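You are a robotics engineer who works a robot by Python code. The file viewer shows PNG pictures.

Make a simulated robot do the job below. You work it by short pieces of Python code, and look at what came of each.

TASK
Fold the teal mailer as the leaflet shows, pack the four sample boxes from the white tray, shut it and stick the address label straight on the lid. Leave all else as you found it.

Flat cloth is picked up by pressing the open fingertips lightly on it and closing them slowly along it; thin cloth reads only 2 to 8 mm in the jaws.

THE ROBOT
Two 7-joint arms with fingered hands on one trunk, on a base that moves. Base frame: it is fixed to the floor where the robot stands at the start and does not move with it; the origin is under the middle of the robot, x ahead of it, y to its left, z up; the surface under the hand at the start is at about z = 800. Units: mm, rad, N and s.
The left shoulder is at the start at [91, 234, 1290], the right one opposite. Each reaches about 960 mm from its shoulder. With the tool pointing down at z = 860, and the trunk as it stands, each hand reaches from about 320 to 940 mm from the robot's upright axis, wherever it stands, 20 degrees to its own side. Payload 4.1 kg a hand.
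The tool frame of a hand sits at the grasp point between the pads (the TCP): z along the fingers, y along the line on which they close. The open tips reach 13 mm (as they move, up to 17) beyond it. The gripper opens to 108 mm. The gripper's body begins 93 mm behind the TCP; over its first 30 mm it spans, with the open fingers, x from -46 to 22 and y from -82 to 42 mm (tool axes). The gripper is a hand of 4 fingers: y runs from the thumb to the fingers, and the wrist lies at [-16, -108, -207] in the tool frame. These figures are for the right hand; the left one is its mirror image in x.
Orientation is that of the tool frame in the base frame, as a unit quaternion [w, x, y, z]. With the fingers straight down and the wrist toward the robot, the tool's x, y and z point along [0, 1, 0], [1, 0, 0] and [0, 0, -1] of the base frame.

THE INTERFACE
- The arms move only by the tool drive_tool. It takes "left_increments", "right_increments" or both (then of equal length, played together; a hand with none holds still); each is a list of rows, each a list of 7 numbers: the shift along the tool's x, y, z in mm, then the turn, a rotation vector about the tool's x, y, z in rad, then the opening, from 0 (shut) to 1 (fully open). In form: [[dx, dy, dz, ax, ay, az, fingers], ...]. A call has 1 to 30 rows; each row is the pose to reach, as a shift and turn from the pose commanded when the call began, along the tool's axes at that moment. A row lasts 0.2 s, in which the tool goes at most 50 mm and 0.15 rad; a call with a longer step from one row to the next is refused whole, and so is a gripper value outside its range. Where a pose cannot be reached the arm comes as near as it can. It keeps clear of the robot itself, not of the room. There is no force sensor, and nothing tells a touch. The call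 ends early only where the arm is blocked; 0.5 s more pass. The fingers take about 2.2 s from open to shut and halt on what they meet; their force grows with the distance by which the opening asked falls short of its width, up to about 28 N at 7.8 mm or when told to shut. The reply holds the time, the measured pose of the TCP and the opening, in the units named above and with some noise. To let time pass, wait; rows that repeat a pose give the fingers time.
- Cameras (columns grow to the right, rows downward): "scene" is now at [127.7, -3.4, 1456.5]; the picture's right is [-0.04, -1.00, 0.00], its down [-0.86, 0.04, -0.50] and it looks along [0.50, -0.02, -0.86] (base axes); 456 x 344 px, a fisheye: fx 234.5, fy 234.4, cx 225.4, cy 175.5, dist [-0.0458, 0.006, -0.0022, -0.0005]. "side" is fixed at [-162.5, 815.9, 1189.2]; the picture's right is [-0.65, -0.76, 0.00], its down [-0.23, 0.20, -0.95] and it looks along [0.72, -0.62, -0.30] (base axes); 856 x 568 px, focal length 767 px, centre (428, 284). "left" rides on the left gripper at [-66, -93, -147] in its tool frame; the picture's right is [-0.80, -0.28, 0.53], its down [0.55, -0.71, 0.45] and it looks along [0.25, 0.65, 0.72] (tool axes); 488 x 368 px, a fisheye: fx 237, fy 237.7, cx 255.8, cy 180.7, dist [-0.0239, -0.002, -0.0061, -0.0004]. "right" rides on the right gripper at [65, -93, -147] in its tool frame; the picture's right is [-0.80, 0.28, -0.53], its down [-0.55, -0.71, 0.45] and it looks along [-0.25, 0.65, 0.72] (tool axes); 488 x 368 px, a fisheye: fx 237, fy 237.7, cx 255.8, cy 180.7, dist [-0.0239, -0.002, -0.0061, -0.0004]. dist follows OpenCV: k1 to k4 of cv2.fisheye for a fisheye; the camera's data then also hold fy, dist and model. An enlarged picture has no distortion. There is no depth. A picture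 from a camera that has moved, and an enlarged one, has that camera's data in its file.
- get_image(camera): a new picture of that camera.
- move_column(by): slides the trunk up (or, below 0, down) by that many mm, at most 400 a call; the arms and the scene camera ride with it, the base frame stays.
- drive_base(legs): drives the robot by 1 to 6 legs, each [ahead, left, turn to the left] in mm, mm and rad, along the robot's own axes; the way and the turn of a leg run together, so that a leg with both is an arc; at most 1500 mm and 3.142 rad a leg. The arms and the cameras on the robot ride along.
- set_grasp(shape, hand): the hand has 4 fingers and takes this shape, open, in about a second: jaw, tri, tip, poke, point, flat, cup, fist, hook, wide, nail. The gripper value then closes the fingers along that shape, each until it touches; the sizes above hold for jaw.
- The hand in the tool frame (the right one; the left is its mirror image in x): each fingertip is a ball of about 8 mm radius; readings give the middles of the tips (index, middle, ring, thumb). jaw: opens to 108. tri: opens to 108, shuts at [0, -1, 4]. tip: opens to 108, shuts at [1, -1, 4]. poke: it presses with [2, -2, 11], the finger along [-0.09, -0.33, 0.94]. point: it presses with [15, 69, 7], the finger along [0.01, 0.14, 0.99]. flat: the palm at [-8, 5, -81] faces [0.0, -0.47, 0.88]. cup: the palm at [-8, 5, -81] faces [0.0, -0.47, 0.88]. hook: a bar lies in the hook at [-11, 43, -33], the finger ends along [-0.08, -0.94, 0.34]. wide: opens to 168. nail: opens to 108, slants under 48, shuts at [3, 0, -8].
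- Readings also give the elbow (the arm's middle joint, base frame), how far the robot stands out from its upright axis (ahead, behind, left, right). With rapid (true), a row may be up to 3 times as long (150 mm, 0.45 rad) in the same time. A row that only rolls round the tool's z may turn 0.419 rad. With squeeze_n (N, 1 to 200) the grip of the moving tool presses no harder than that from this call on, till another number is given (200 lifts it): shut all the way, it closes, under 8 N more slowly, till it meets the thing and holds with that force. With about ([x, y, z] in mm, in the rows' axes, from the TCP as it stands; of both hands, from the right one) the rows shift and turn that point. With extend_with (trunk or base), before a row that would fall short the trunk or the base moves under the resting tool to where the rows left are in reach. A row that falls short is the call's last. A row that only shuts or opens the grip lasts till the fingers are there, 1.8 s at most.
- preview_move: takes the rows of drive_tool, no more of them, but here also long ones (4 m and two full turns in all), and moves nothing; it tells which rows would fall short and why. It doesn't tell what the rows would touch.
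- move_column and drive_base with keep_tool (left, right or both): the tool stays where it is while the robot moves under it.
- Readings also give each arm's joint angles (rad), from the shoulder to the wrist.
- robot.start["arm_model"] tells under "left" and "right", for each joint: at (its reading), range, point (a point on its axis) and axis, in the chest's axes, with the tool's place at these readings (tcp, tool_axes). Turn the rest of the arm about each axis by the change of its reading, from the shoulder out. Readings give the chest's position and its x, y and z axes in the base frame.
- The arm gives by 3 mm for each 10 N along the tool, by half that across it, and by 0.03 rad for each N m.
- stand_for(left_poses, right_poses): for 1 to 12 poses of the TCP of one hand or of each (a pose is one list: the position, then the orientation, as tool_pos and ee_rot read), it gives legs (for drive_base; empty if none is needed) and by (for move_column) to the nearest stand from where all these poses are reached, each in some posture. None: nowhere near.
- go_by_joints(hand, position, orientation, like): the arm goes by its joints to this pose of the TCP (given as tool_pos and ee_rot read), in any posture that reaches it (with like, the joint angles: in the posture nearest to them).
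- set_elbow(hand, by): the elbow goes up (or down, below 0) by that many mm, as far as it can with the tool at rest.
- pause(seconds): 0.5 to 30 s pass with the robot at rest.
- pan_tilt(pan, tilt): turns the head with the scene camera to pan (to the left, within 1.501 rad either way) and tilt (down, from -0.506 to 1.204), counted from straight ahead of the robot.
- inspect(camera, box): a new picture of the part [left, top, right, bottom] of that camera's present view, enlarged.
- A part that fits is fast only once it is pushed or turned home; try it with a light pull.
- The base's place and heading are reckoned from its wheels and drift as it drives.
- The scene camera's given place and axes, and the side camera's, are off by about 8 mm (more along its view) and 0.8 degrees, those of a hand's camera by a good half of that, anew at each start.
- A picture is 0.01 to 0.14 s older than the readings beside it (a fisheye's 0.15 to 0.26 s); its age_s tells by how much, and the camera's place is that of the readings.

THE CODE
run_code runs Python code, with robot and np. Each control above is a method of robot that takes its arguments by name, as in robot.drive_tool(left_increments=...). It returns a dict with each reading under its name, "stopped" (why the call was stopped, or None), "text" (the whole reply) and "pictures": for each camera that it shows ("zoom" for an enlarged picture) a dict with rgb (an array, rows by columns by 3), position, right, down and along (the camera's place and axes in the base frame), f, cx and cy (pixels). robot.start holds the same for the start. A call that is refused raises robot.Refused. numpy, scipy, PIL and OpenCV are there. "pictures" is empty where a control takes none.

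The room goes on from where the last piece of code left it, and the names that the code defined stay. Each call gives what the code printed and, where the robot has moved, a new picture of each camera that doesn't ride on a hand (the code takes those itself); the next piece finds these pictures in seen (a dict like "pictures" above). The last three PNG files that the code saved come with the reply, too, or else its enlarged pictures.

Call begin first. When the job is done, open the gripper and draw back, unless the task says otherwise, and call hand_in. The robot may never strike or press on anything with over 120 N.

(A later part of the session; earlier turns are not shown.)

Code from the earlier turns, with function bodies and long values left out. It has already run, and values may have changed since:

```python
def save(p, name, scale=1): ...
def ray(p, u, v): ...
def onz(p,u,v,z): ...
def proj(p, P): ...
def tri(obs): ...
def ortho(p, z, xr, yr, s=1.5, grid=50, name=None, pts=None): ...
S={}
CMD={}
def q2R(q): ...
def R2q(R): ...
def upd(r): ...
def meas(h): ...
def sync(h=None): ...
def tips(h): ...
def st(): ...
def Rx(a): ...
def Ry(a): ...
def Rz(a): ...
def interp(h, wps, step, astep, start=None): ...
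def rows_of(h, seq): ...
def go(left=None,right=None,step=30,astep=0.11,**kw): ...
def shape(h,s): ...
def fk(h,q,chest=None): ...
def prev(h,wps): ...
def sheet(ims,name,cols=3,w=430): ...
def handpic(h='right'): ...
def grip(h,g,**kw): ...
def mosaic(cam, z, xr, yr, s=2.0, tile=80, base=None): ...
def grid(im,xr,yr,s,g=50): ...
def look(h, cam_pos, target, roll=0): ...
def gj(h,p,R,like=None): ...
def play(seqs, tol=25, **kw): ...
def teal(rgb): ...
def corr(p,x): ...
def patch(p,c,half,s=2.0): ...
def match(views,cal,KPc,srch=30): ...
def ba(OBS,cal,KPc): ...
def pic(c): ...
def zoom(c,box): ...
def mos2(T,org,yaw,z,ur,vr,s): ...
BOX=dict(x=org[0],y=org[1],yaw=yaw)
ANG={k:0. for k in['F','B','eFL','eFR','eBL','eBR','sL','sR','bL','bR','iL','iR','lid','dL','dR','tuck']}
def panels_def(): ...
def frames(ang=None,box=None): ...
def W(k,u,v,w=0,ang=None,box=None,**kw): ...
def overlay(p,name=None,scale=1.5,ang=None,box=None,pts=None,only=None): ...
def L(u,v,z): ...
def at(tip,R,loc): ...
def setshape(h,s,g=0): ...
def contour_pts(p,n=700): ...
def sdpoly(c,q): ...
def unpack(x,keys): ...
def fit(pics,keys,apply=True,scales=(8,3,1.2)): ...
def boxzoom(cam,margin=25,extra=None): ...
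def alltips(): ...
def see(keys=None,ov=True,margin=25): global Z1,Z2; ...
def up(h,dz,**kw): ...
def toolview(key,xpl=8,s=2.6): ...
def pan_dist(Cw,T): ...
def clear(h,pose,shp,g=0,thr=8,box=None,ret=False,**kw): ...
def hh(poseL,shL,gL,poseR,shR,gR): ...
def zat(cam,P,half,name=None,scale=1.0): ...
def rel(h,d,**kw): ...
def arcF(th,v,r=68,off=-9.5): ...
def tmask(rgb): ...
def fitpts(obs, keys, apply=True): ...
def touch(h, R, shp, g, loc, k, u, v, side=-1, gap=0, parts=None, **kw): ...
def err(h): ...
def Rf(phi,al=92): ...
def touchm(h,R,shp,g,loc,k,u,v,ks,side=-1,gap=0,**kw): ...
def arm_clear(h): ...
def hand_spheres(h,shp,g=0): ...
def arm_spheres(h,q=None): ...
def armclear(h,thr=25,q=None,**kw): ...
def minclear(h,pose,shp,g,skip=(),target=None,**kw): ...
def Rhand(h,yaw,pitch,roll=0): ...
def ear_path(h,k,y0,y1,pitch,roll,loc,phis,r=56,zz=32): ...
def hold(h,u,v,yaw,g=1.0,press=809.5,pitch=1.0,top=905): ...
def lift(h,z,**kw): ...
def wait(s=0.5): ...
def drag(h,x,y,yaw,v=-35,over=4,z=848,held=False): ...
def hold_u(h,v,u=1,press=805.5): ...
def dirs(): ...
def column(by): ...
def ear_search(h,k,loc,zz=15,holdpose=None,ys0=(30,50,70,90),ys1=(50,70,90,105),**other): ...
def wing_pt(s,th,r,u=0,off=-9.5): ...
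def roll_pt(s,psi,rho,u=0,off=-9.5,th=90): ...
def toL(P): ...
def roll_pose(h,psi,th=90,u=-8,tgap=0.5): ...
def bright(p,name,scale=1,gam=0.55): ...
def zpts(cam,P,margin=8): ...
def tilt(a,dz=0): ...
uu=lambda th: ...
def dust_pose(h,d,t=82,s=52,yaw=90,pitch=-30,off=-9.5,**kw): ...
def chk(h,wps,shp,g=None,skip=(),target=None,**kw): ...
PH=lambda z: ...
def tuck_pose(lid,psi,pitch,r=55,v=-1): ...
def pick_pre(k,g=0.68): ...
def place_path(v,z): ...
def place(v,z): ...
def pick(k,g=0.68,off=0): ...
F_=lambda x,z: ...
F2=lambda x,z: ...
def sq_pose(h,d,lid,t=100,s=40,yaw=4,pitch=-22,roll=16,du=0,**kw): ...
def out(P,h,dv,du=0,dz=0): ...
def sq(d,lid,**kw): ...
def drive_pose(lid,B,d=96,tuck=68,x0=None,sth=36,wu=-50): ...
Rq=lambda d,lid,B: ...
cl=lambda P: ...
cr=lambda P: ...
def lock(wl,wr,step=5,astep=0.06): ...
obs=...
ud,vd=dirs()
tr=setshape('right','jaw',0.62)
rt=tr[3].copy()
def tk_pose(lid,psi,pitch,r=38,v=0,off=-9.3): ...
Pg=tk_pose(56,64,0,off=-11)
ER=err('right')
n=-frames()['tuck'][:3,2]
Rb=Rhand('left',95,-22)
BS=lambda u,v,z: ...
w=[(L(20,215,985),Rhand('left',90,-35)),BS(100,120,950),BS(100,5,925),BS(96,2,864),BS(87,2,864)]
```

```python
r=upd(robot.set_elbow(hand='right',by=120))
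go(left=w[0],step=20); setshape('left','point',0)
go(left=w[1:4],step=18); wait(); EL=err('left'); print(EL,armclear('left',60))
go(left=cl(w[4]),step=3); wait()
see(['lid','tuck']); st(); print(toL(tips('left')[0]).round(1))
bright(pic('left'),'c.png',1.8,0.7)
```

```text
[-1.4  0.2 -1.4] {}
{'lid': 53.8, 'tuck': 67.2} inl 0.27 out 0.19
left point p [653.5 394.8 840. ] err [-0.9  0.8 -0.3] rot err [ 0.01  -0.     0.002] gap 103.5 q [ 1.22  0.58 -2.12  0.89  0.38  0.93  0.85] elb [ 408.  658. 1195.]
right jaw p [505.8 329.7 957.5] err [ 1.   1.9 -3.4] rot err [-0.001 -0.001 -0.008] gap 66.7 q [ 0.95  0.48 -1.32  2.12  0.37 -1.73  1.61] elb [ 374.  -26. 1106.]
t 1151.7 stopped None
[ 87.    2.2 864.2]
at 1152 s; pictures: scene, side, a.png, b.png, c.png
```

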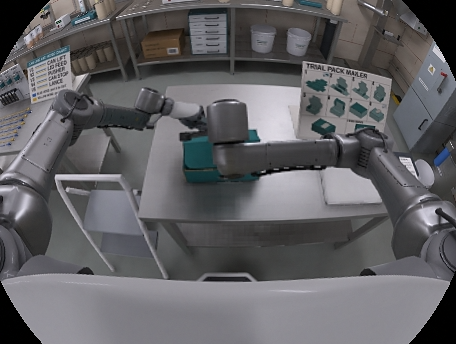

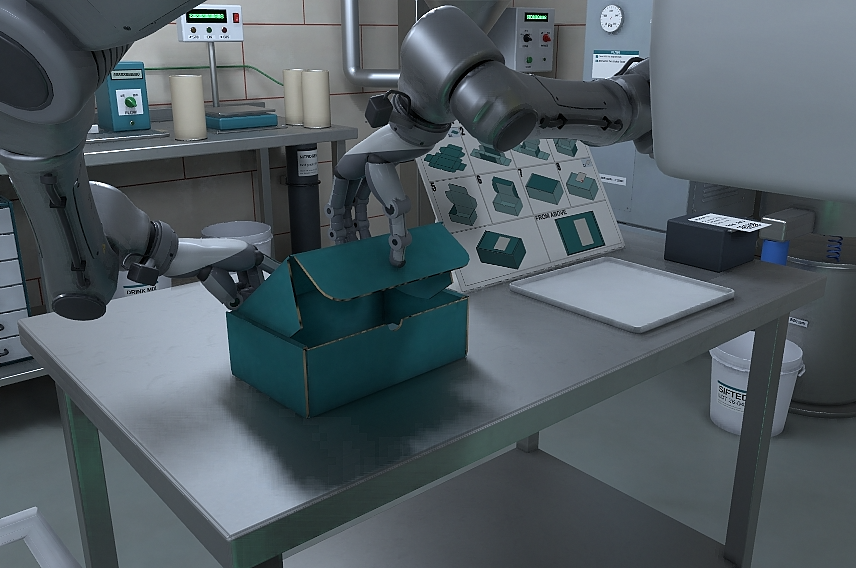

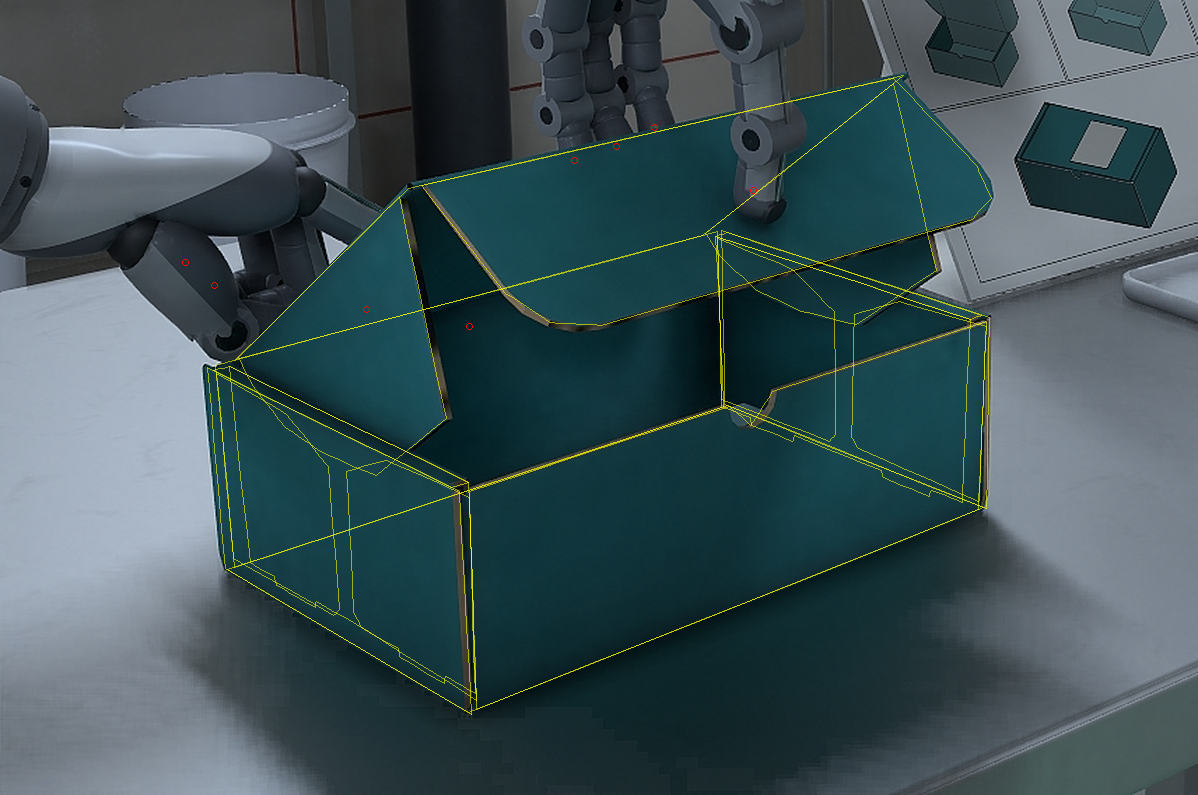

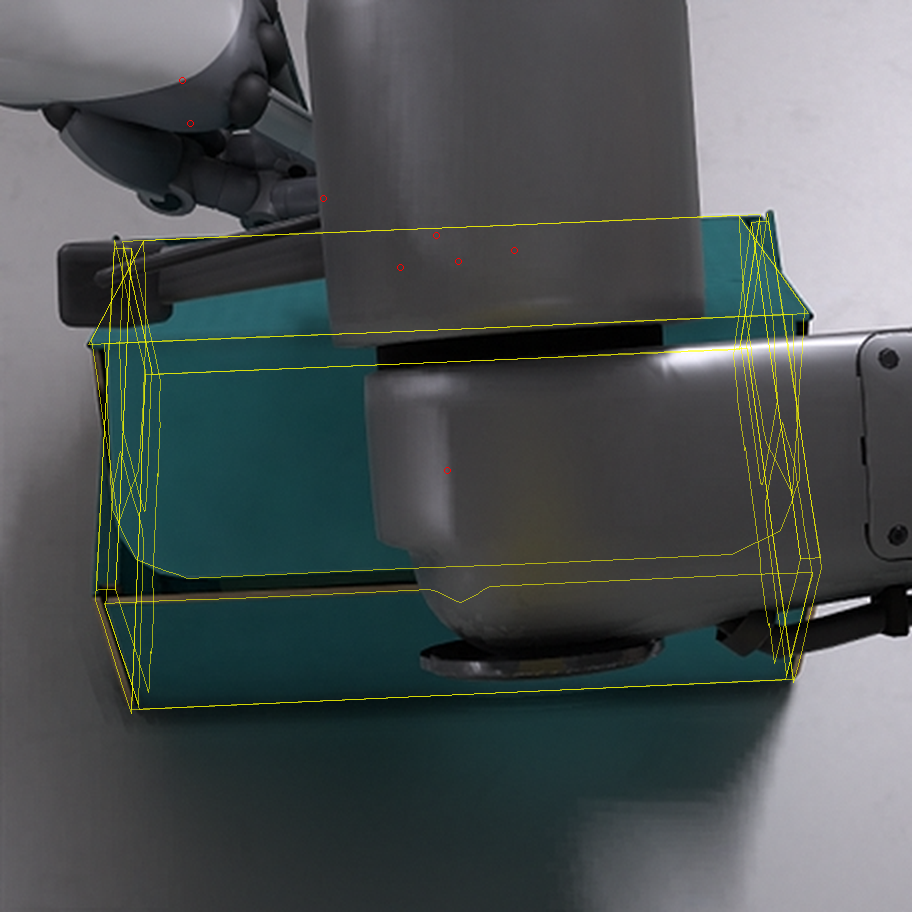

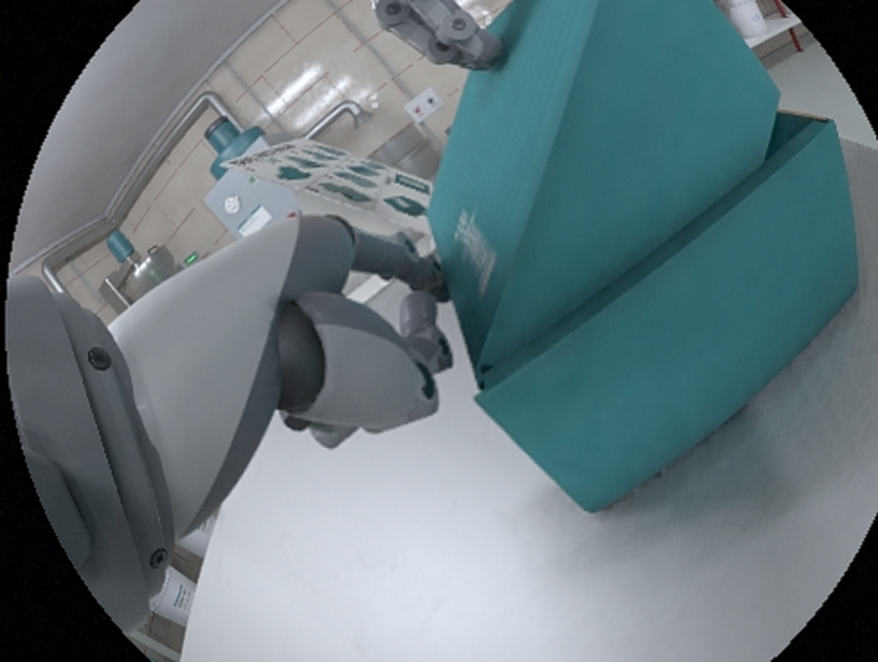

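```python
ER=err('right')*np.array([1,1,1]); print(ER)
go(right=[cr(tk_pose(*t)) for t in [(54,70,-2),(55,80,-5),(55.5,90,-8),(56,98,-10),(57,106,-12)]],step=4); wait()
ANG.update(lid=57,tuck=104)
see(['x','lid','tuck']); st(); T=frames()
print((np.linalg.inv(T['tuck'])@np.r_[tips('right')[3],1])[:3].round(1),[(np.linalg.inv(T['lid'])@np.r_[t,1])[:3].round(1) for t in tips('right')[:2]])
bright(pic('right'),'b.png',1.8,0.7)
```

```text
[ 1.   1.9 -3.4]
{'x': 547.9, 'lid': 56.5, 'tuck': 180.9} inl 0.25 out 0.17
left point p [653.2 394.4 840.2] err [-1.2  0.4 -0.1] rot err [0.006 0.002 0.005] gap 0.0 q [ 1.22  0.58 -2.12  0.89  0.38  0.93  0.86] elb [ 408.  658. 1195.]
right jaw p [520.4 326.7 939. ] err [ 0.7  0.4 -3.9] rot err [-0.002  0.005 -0.008] gap 68.1 q [ 0.9   0.48 -1.44  2.08  0.07 -1.67  1.66] elb [ 361.  -33. 1092.]
t 1154.6 stopped None
[305.7  -2.2 -41.8] [array([242.9,  10.9, -15.5]), array([244.1,  -8. , -16.7])]
at 1155 s; pictures: scene, side, a.png, b.png
```

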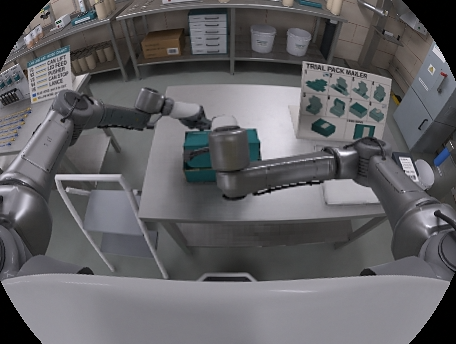

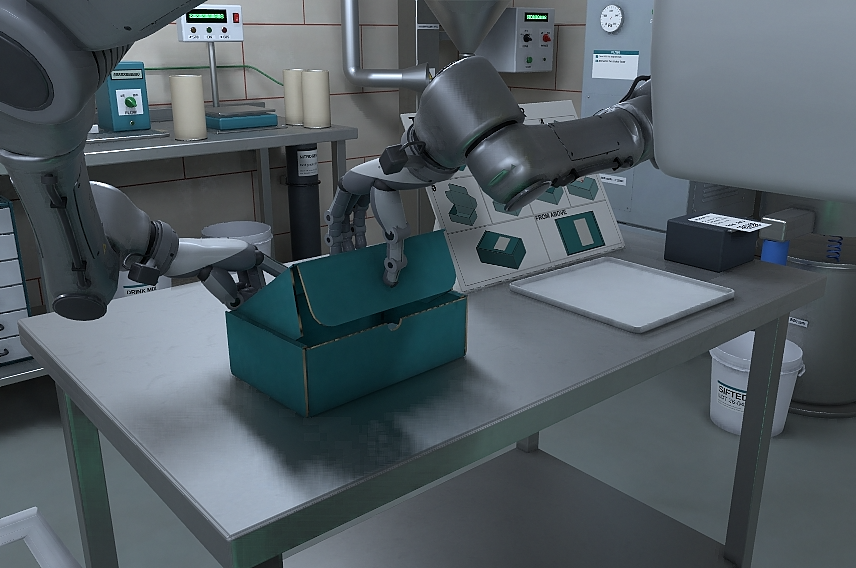

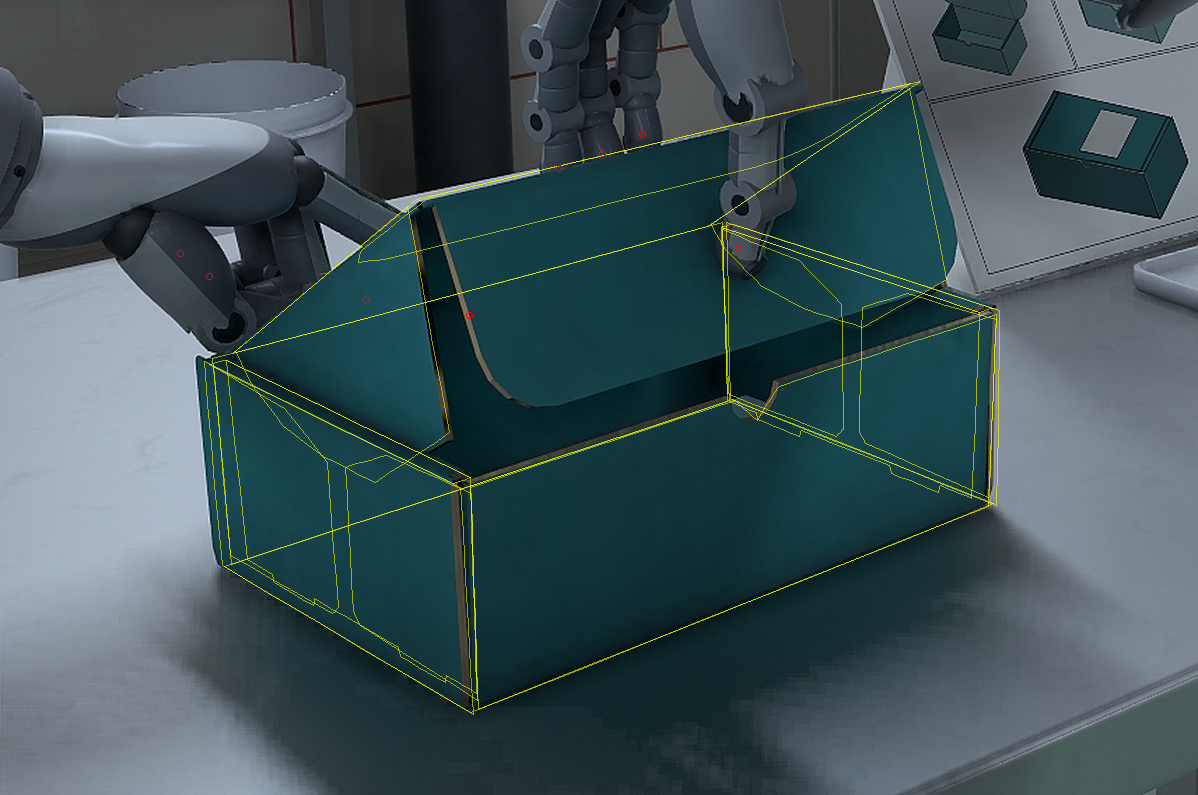

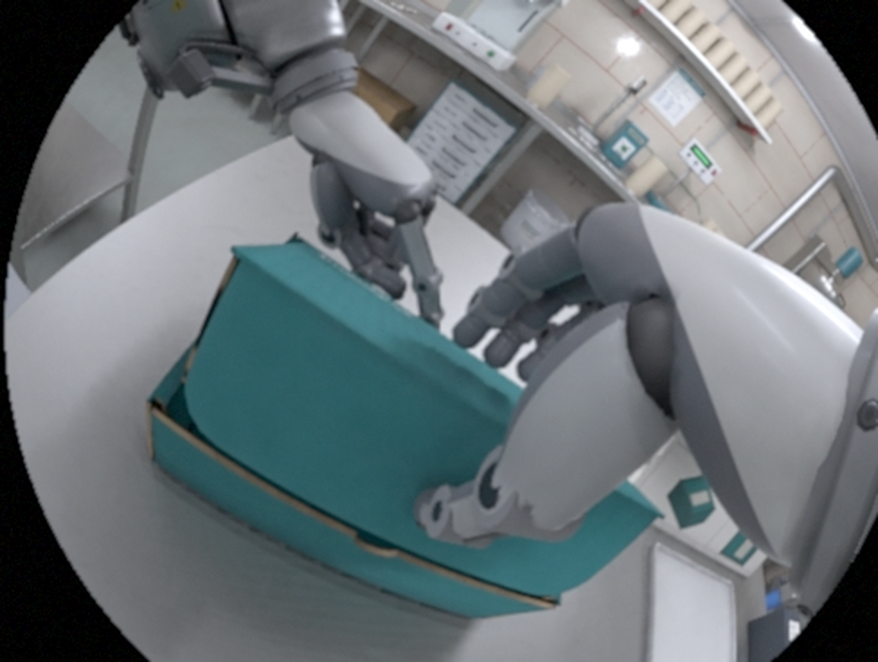

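```python
BOX.update(x=549.3); ANG.update(lid=57,tuck=104)
obs=[(Z1,1.4,506,398,'tuck',370.5,98.5),(Z1,1.4,541,406,'tuck',377,83),(Z1,1.4,435,207,'tuck',305,105),(Z1,1.4,955,245,'tuck',355,-105),(Z1,1.4,920,87,'lid',305,-111),(Z1,1.4,457,481,'sL',-78,200.5),(Z1,1.4,994,309,'sR',-78,-200.5),(Z1,1.4,989,503,'sR',-78,-120)]
fitpts(obs,['x','lid','tuck'])
tip=W('tuck',377,0,-1.5); hinge=W('lid',155.5,0); print(toL(tip).round(1),np.linalg.norm(tip-hinge),toL(W('F',-154.5,0,1.5)).round(1),np.linalg.norm(W('F',-154.5,0,1.5)-hinge))
T=frames(); print((np.linalg.inv(T['tuck'])@np.r_[tips('right')[3],1])[:3].round(1))
overlay(Z1,'a.png',1.4,pts=alltips())
```

```text
{'x': 550.8, 'lid': 58.3, 'tuck': 99.8} res 6.7
[-77.9   0.  892.8] 155.6058575590114 [-77.7   0.  878.8] 154.9156479806053
[342.2  -2.1  -8.4]
at 1155 s; pictures: a.png
```

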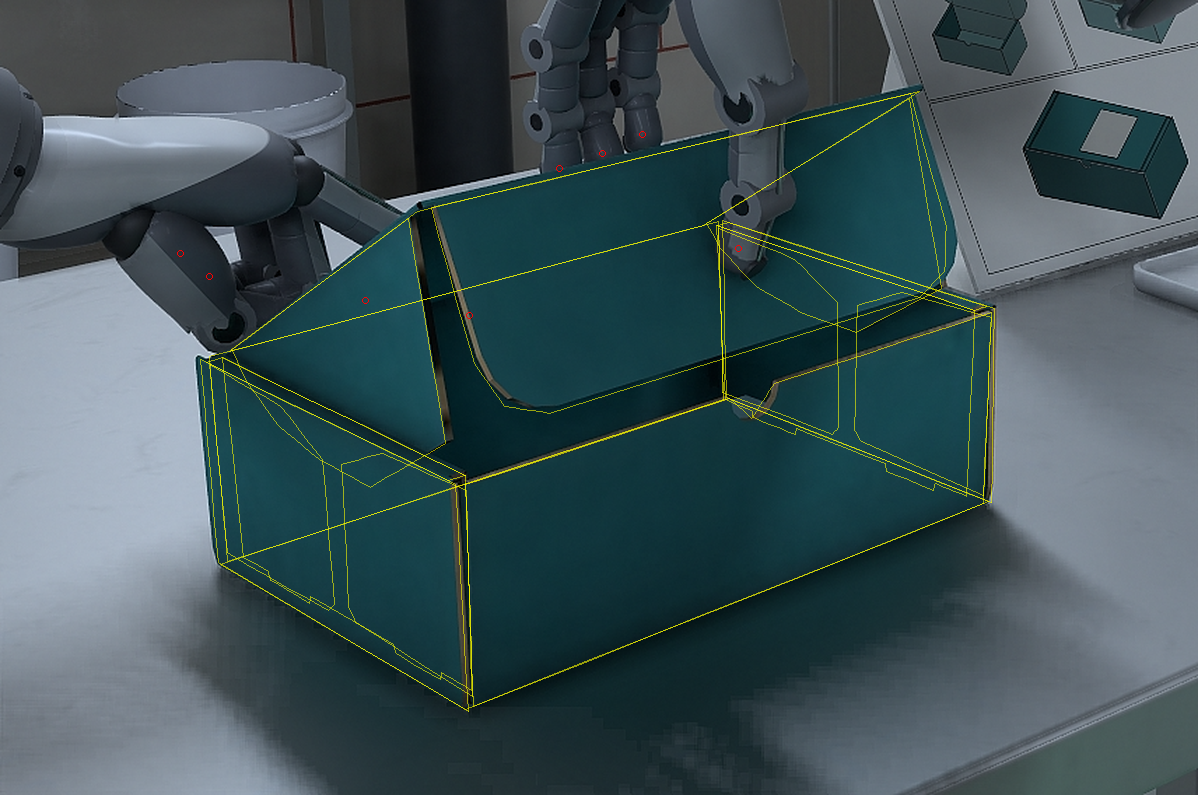

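```python
ER=np.array([0.8,0.6,-3.8])
go(right=[cr(tk_pose(*t,off=-8.3)) for t in [(58,106,-13),(61,106,-15),(64,105,-18)]],step=3); wait()
ANG.update(lid=63,tuck=104)
see(['x','lid']); st()
bright(pic('right'),'b.png',1.8,0.7)
```

```text
{'x': 549.1, 'lid': 63.0} inl 0.3 out 0.14
left point p [653.6 394.4 840.3] err [-0.8  0.4 -0. ] rot err [0.006 0.003 0.009] gap 0.0 q [ 1.23  0.58 -2.12  0.9   0.38  0.92  0.86] elb [ 411.  660. 1196.]
right jaw p [516.1 327.9 926.9] err [ 0.4  0.6 -2.5] rot err [-0.001  0.002 -0.009] gap 68.1 q [ 0.88  0.47 -1.52  2.05 -0.09 -1.66  1.71] elb [ 348.  -36. 1079.]
t 1157.0 stopped None
at 1157 s; pictures: scene, side, a.png, b.png
```

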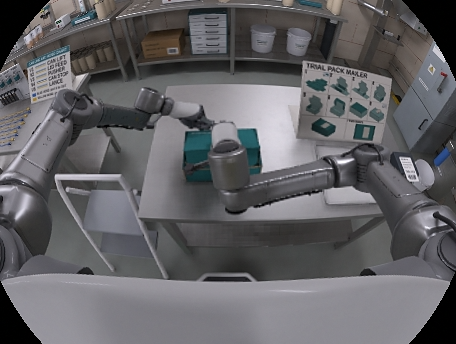

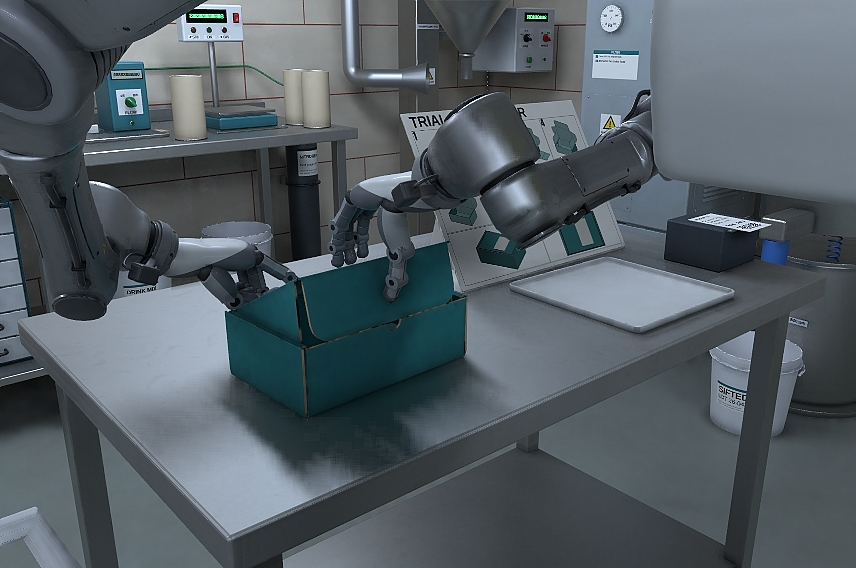

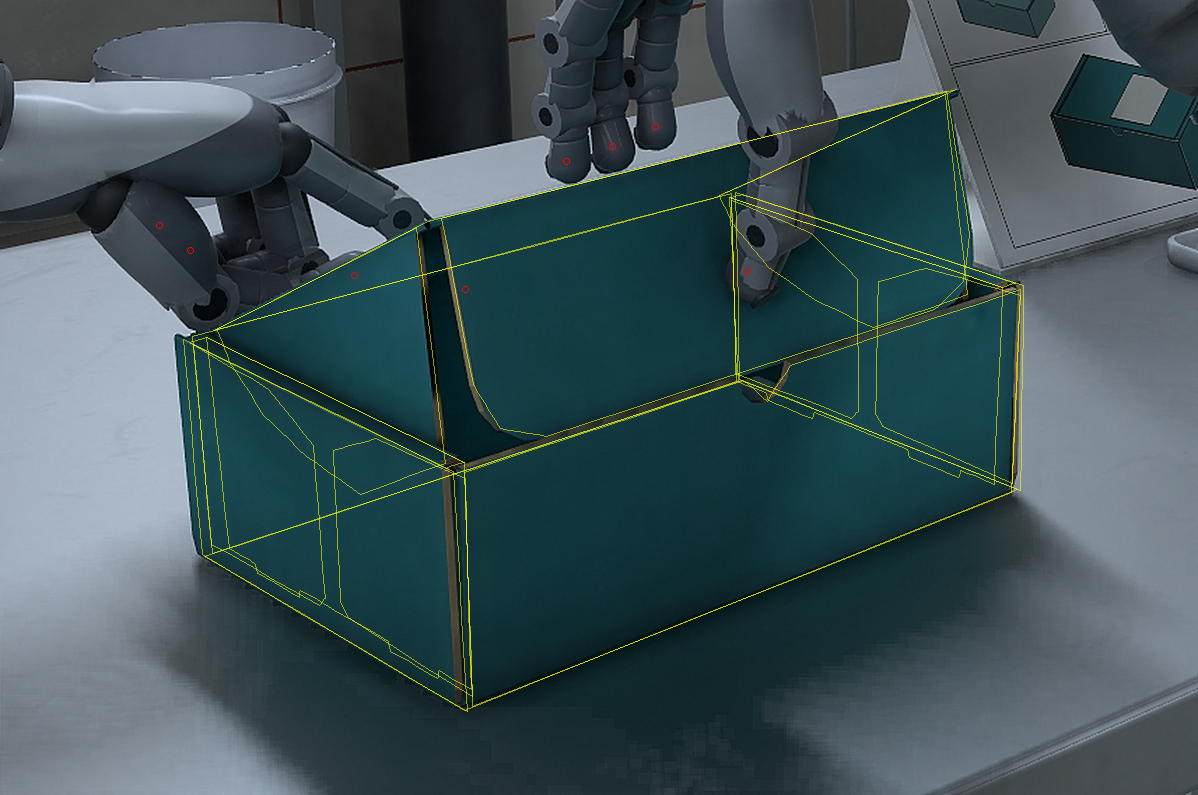

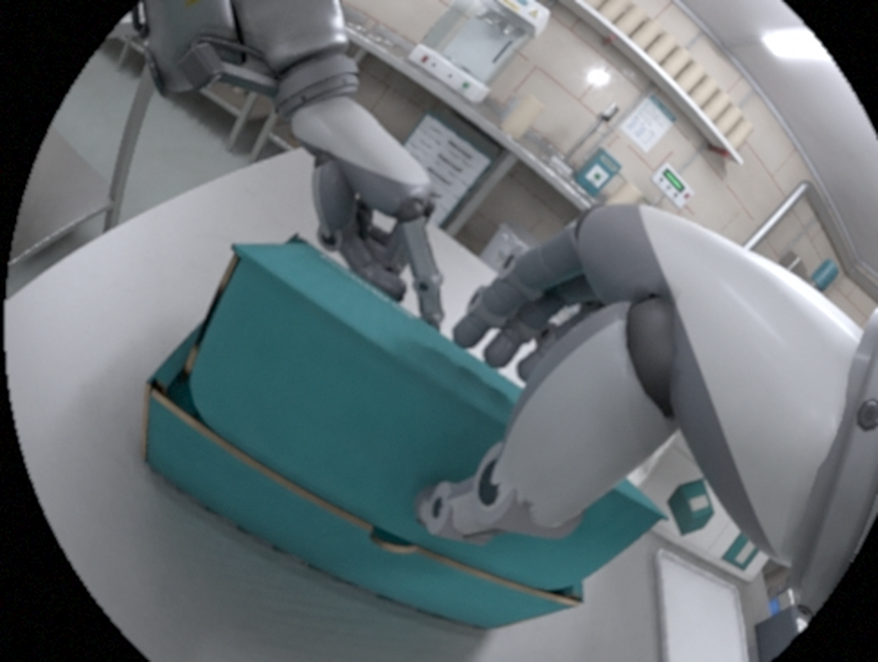

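```python
BOX.update(x=550.8)
go(right=[cr(tk_pose(*t,off=-8.3)) for t in [(67,104,-20),(70,103,-22),(72,101,-23)]],step=3); wait()
ANG.update(lid=71,tuck=101)
see(['lid']); st()
bright(pic('right'),'b.png',1.8,0.7)
```

```text
{'lid': 58.9} inl 0.24 out 0.12
left point p [653.4 394.3 839.8] err [-1.   0.3 -0.5] rot err [0.006 0.003 0.007] gap 103.8 q [ 1.23  0.58 -2.12  0.9   0.38  0.92  0.86] elb [ 411.  660. 1196.]
right jaw p [510.  327.7 910.1] err [ 1.1  0.8 -2.3] rot err [ 0.003  0.003 -0.009] gap 66.9 q [ 0.84  0.46 -1.58  2.01 -0.24 -1.65  1.75] elb [ 340.  -31. 1066.]
t 1159.5 stopped None
at 1160 s; pictures: scene, side, a.png, b.png
```

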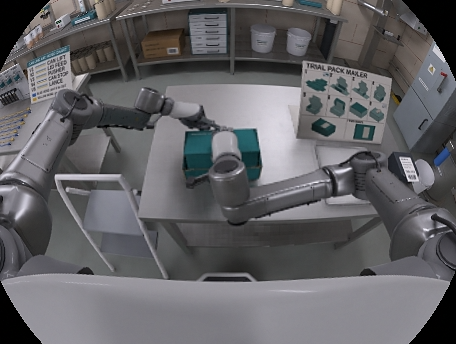

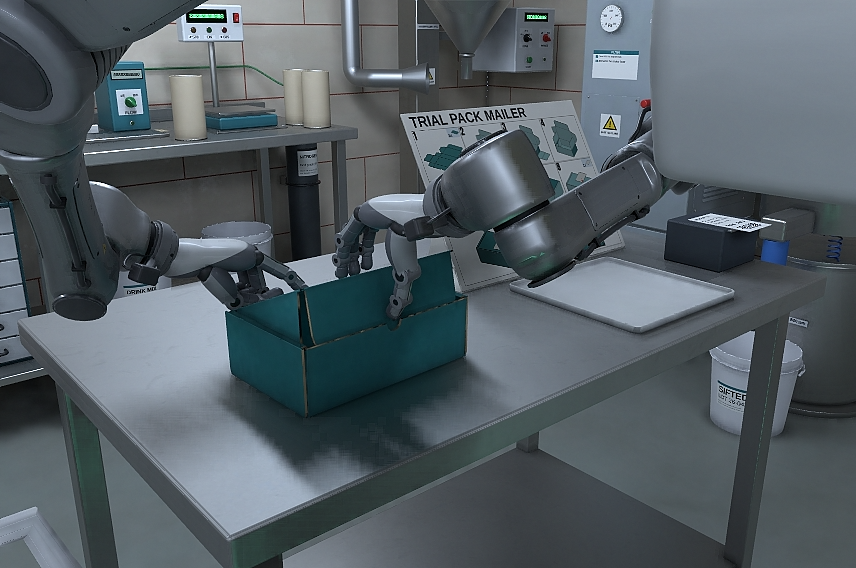

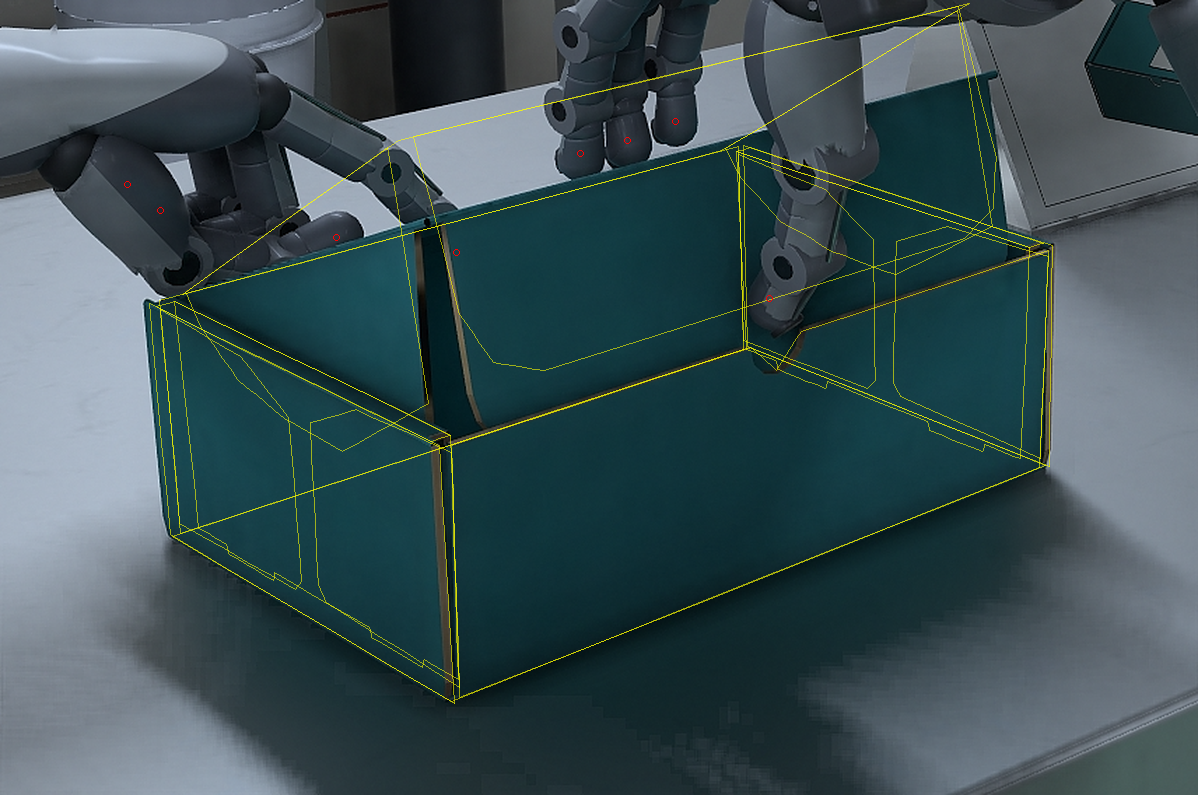

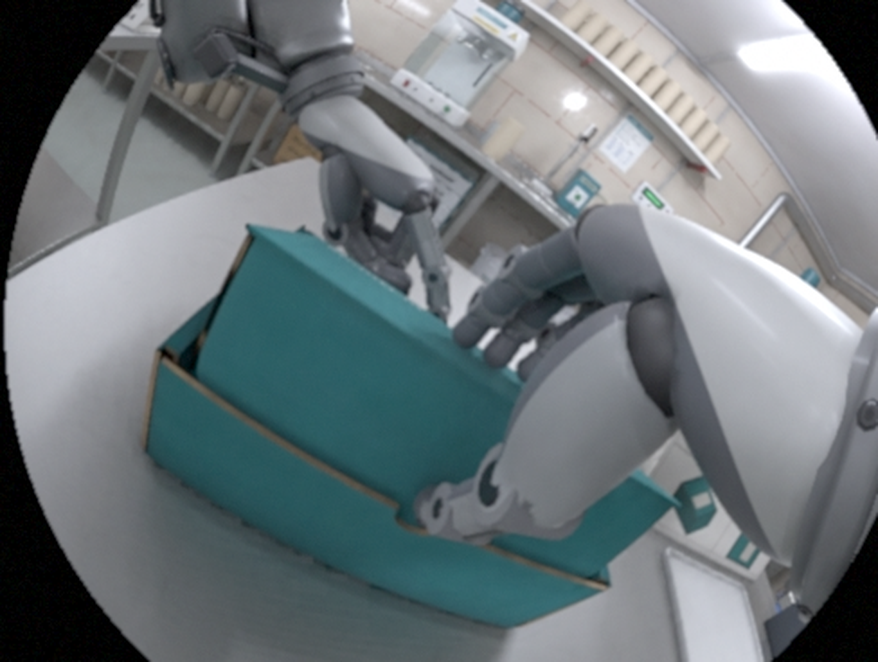

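```python
ANG.update(lid=68.5)
tr=np.array(S['right_fingertips']); fl_=(tr[0]+tr[1])/2; T=frames()
print([(np.linalg.inv(T['lid'])@np.r_[t,1])[:3].round(1) for t in tips('right')[:2]])
ER=np.array([0.8,0.6,-2.4])
lid_pose=lambda lid,t,pitch=-22,v=0,off=-9.3: at(W('lid',155.5+t,v,off,lid=lid),Rhand('right',0,pitch),fl_)
go(right=[cr(lid_pose(68.5,100,off=-10)),cr(lid_pose(69,116))],step=4); wait()
a=boxzoom('side'); save(a,'c.png',1.2)
go(right=[cr(lid_pose(l,116)) for l in (72,76,80,84)],step=4); wait()
ANG.update(lid=84,tuck=92)
see(); st()
bright(pic('right'),'b.png',1.8,0.7)
```

```text
[array([244.4,  12.2,  -9.9]), array([243.8,  -6.8, -10.3])]
left point p [652.3 393.8 841.1] err [-2.1 -0.2  0.8] rot err [0.008 0.    0.004] gap 103.8 q [ 1.23  0.58 -2.12  0.9   0.37  0.92  0.85] elb [ 411.  660. 1196.]
right jaw p [474.5 323.1 890.5] err [ 1.1  1.  -2.4] rot err [ 0.003  0.003 -0.008] gap 68.1 q [ 0.79  0.46 -1.63  2.04 -0.29 -1.7   1.78] elb [ 325.  -34. 1049.]
t 1165.2 stopped None
at 1165 s; pictures: scene, side, c.png, a.png, b.png
```

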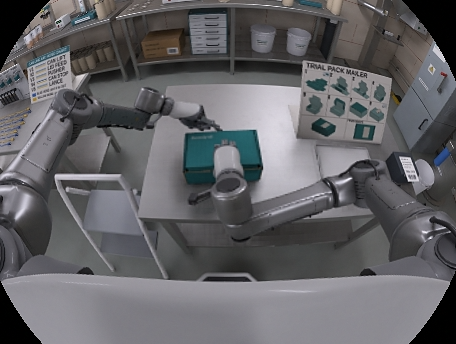

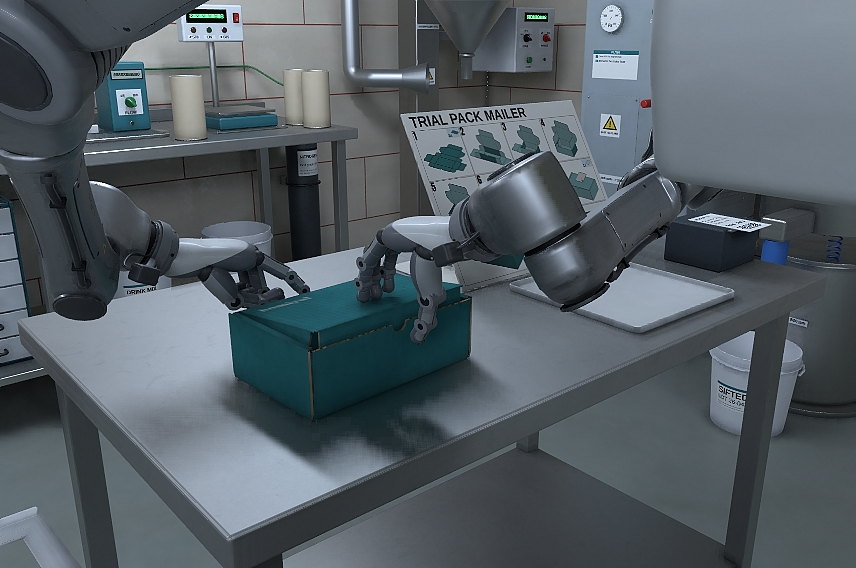

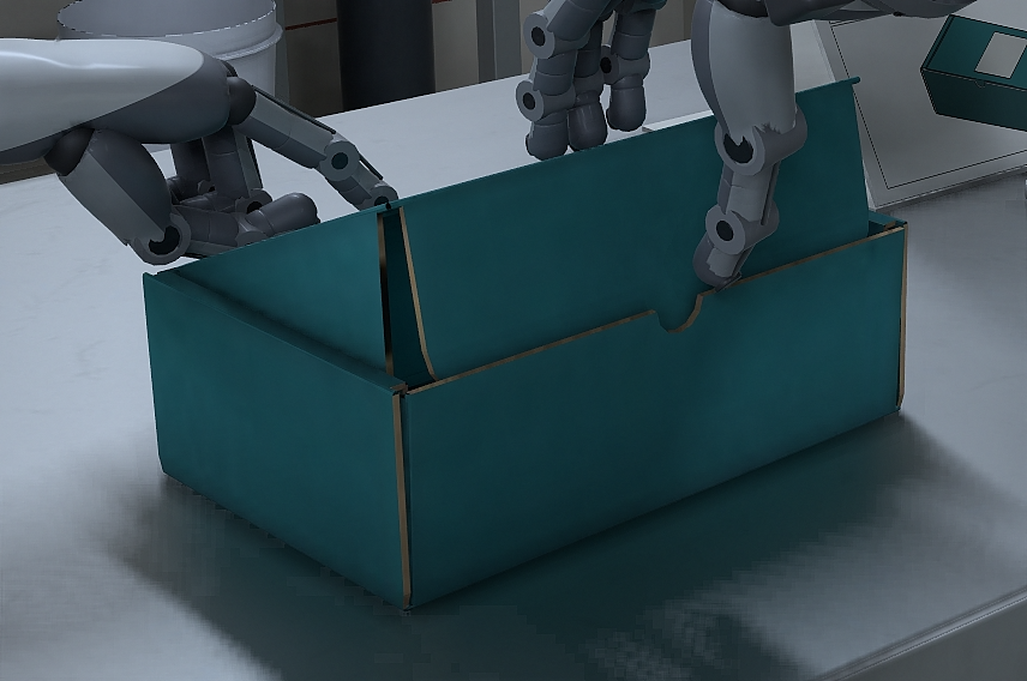

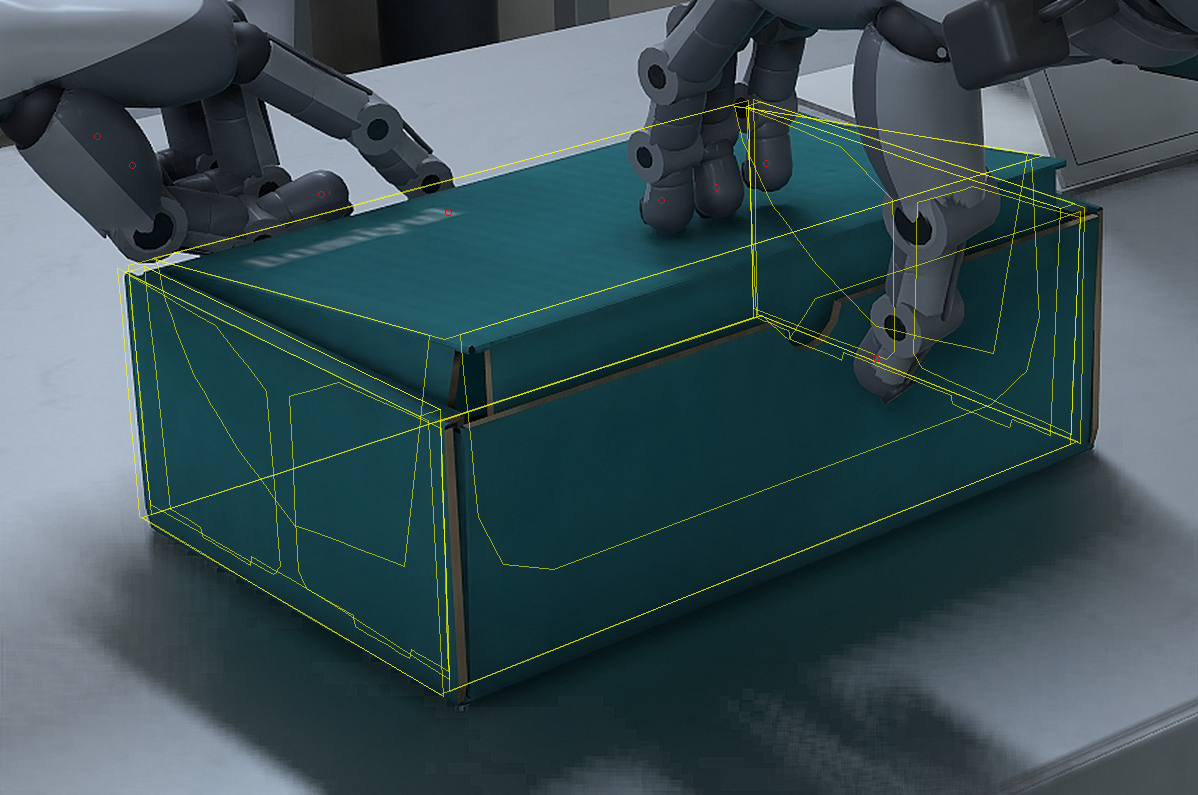

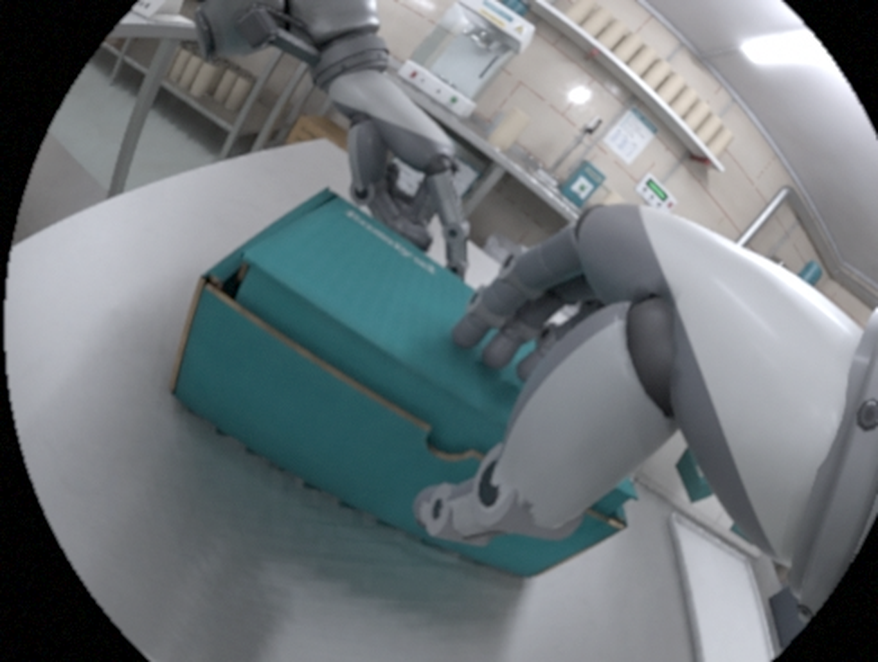

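```python
for l in (87,89.5,91,92.5):
    go(right=cr(lid_pose(l,118)),step=3); wait(); print(l,err('right'),tips('right')[:2,2].round(1))
    if err('right')[2]-ER[2]>2.5: break
ANG.update(lid=90,tuck=88); BOX.update(x=543)
a=boxzoom('side'); save(a,'c.png',1.4)
up('right',30,step=4); wait(2)
see(['x','y','yaw'],ov=False); st()
```

```text
87 [ 1.6  1.6 -2.4] [896.  895.7]
89.5 [ 0.8  1.9 -2.8] [890.5 890.5]
91 [ 1.1  1.5 -3.5] [886.7 885.6]
92.5 [ 0.2  1.2 -1.9] [885.4 885.7]
{'x': 541.4, 'y': 325.4, 'yaw': 4.1} inl 0.32 out 0.14
left point p [652.4 394.  841. ] err [-2.  -0.   0.7] rot err [0.008 0.    0.004] gap 103.8 q [ 1.23  0.58 -2.12  0.9   0.38  0.93  0.85] elb [ 411.  660. 1196.]
right jaw p [470.6 323.7 901.8] err [ 1.2  1.8 -3.9] rot err [ 0.001  0.004 -0.008] gap 67.6 q [ 0.8   0.46 -1.63  2.08 -0.28 -1.73  1.77] elb [ 330.  -37. 1052.]
t 1174.4 stopped None
at 1174 s; pictures: scene, side, c.png, a.png, b.png
```

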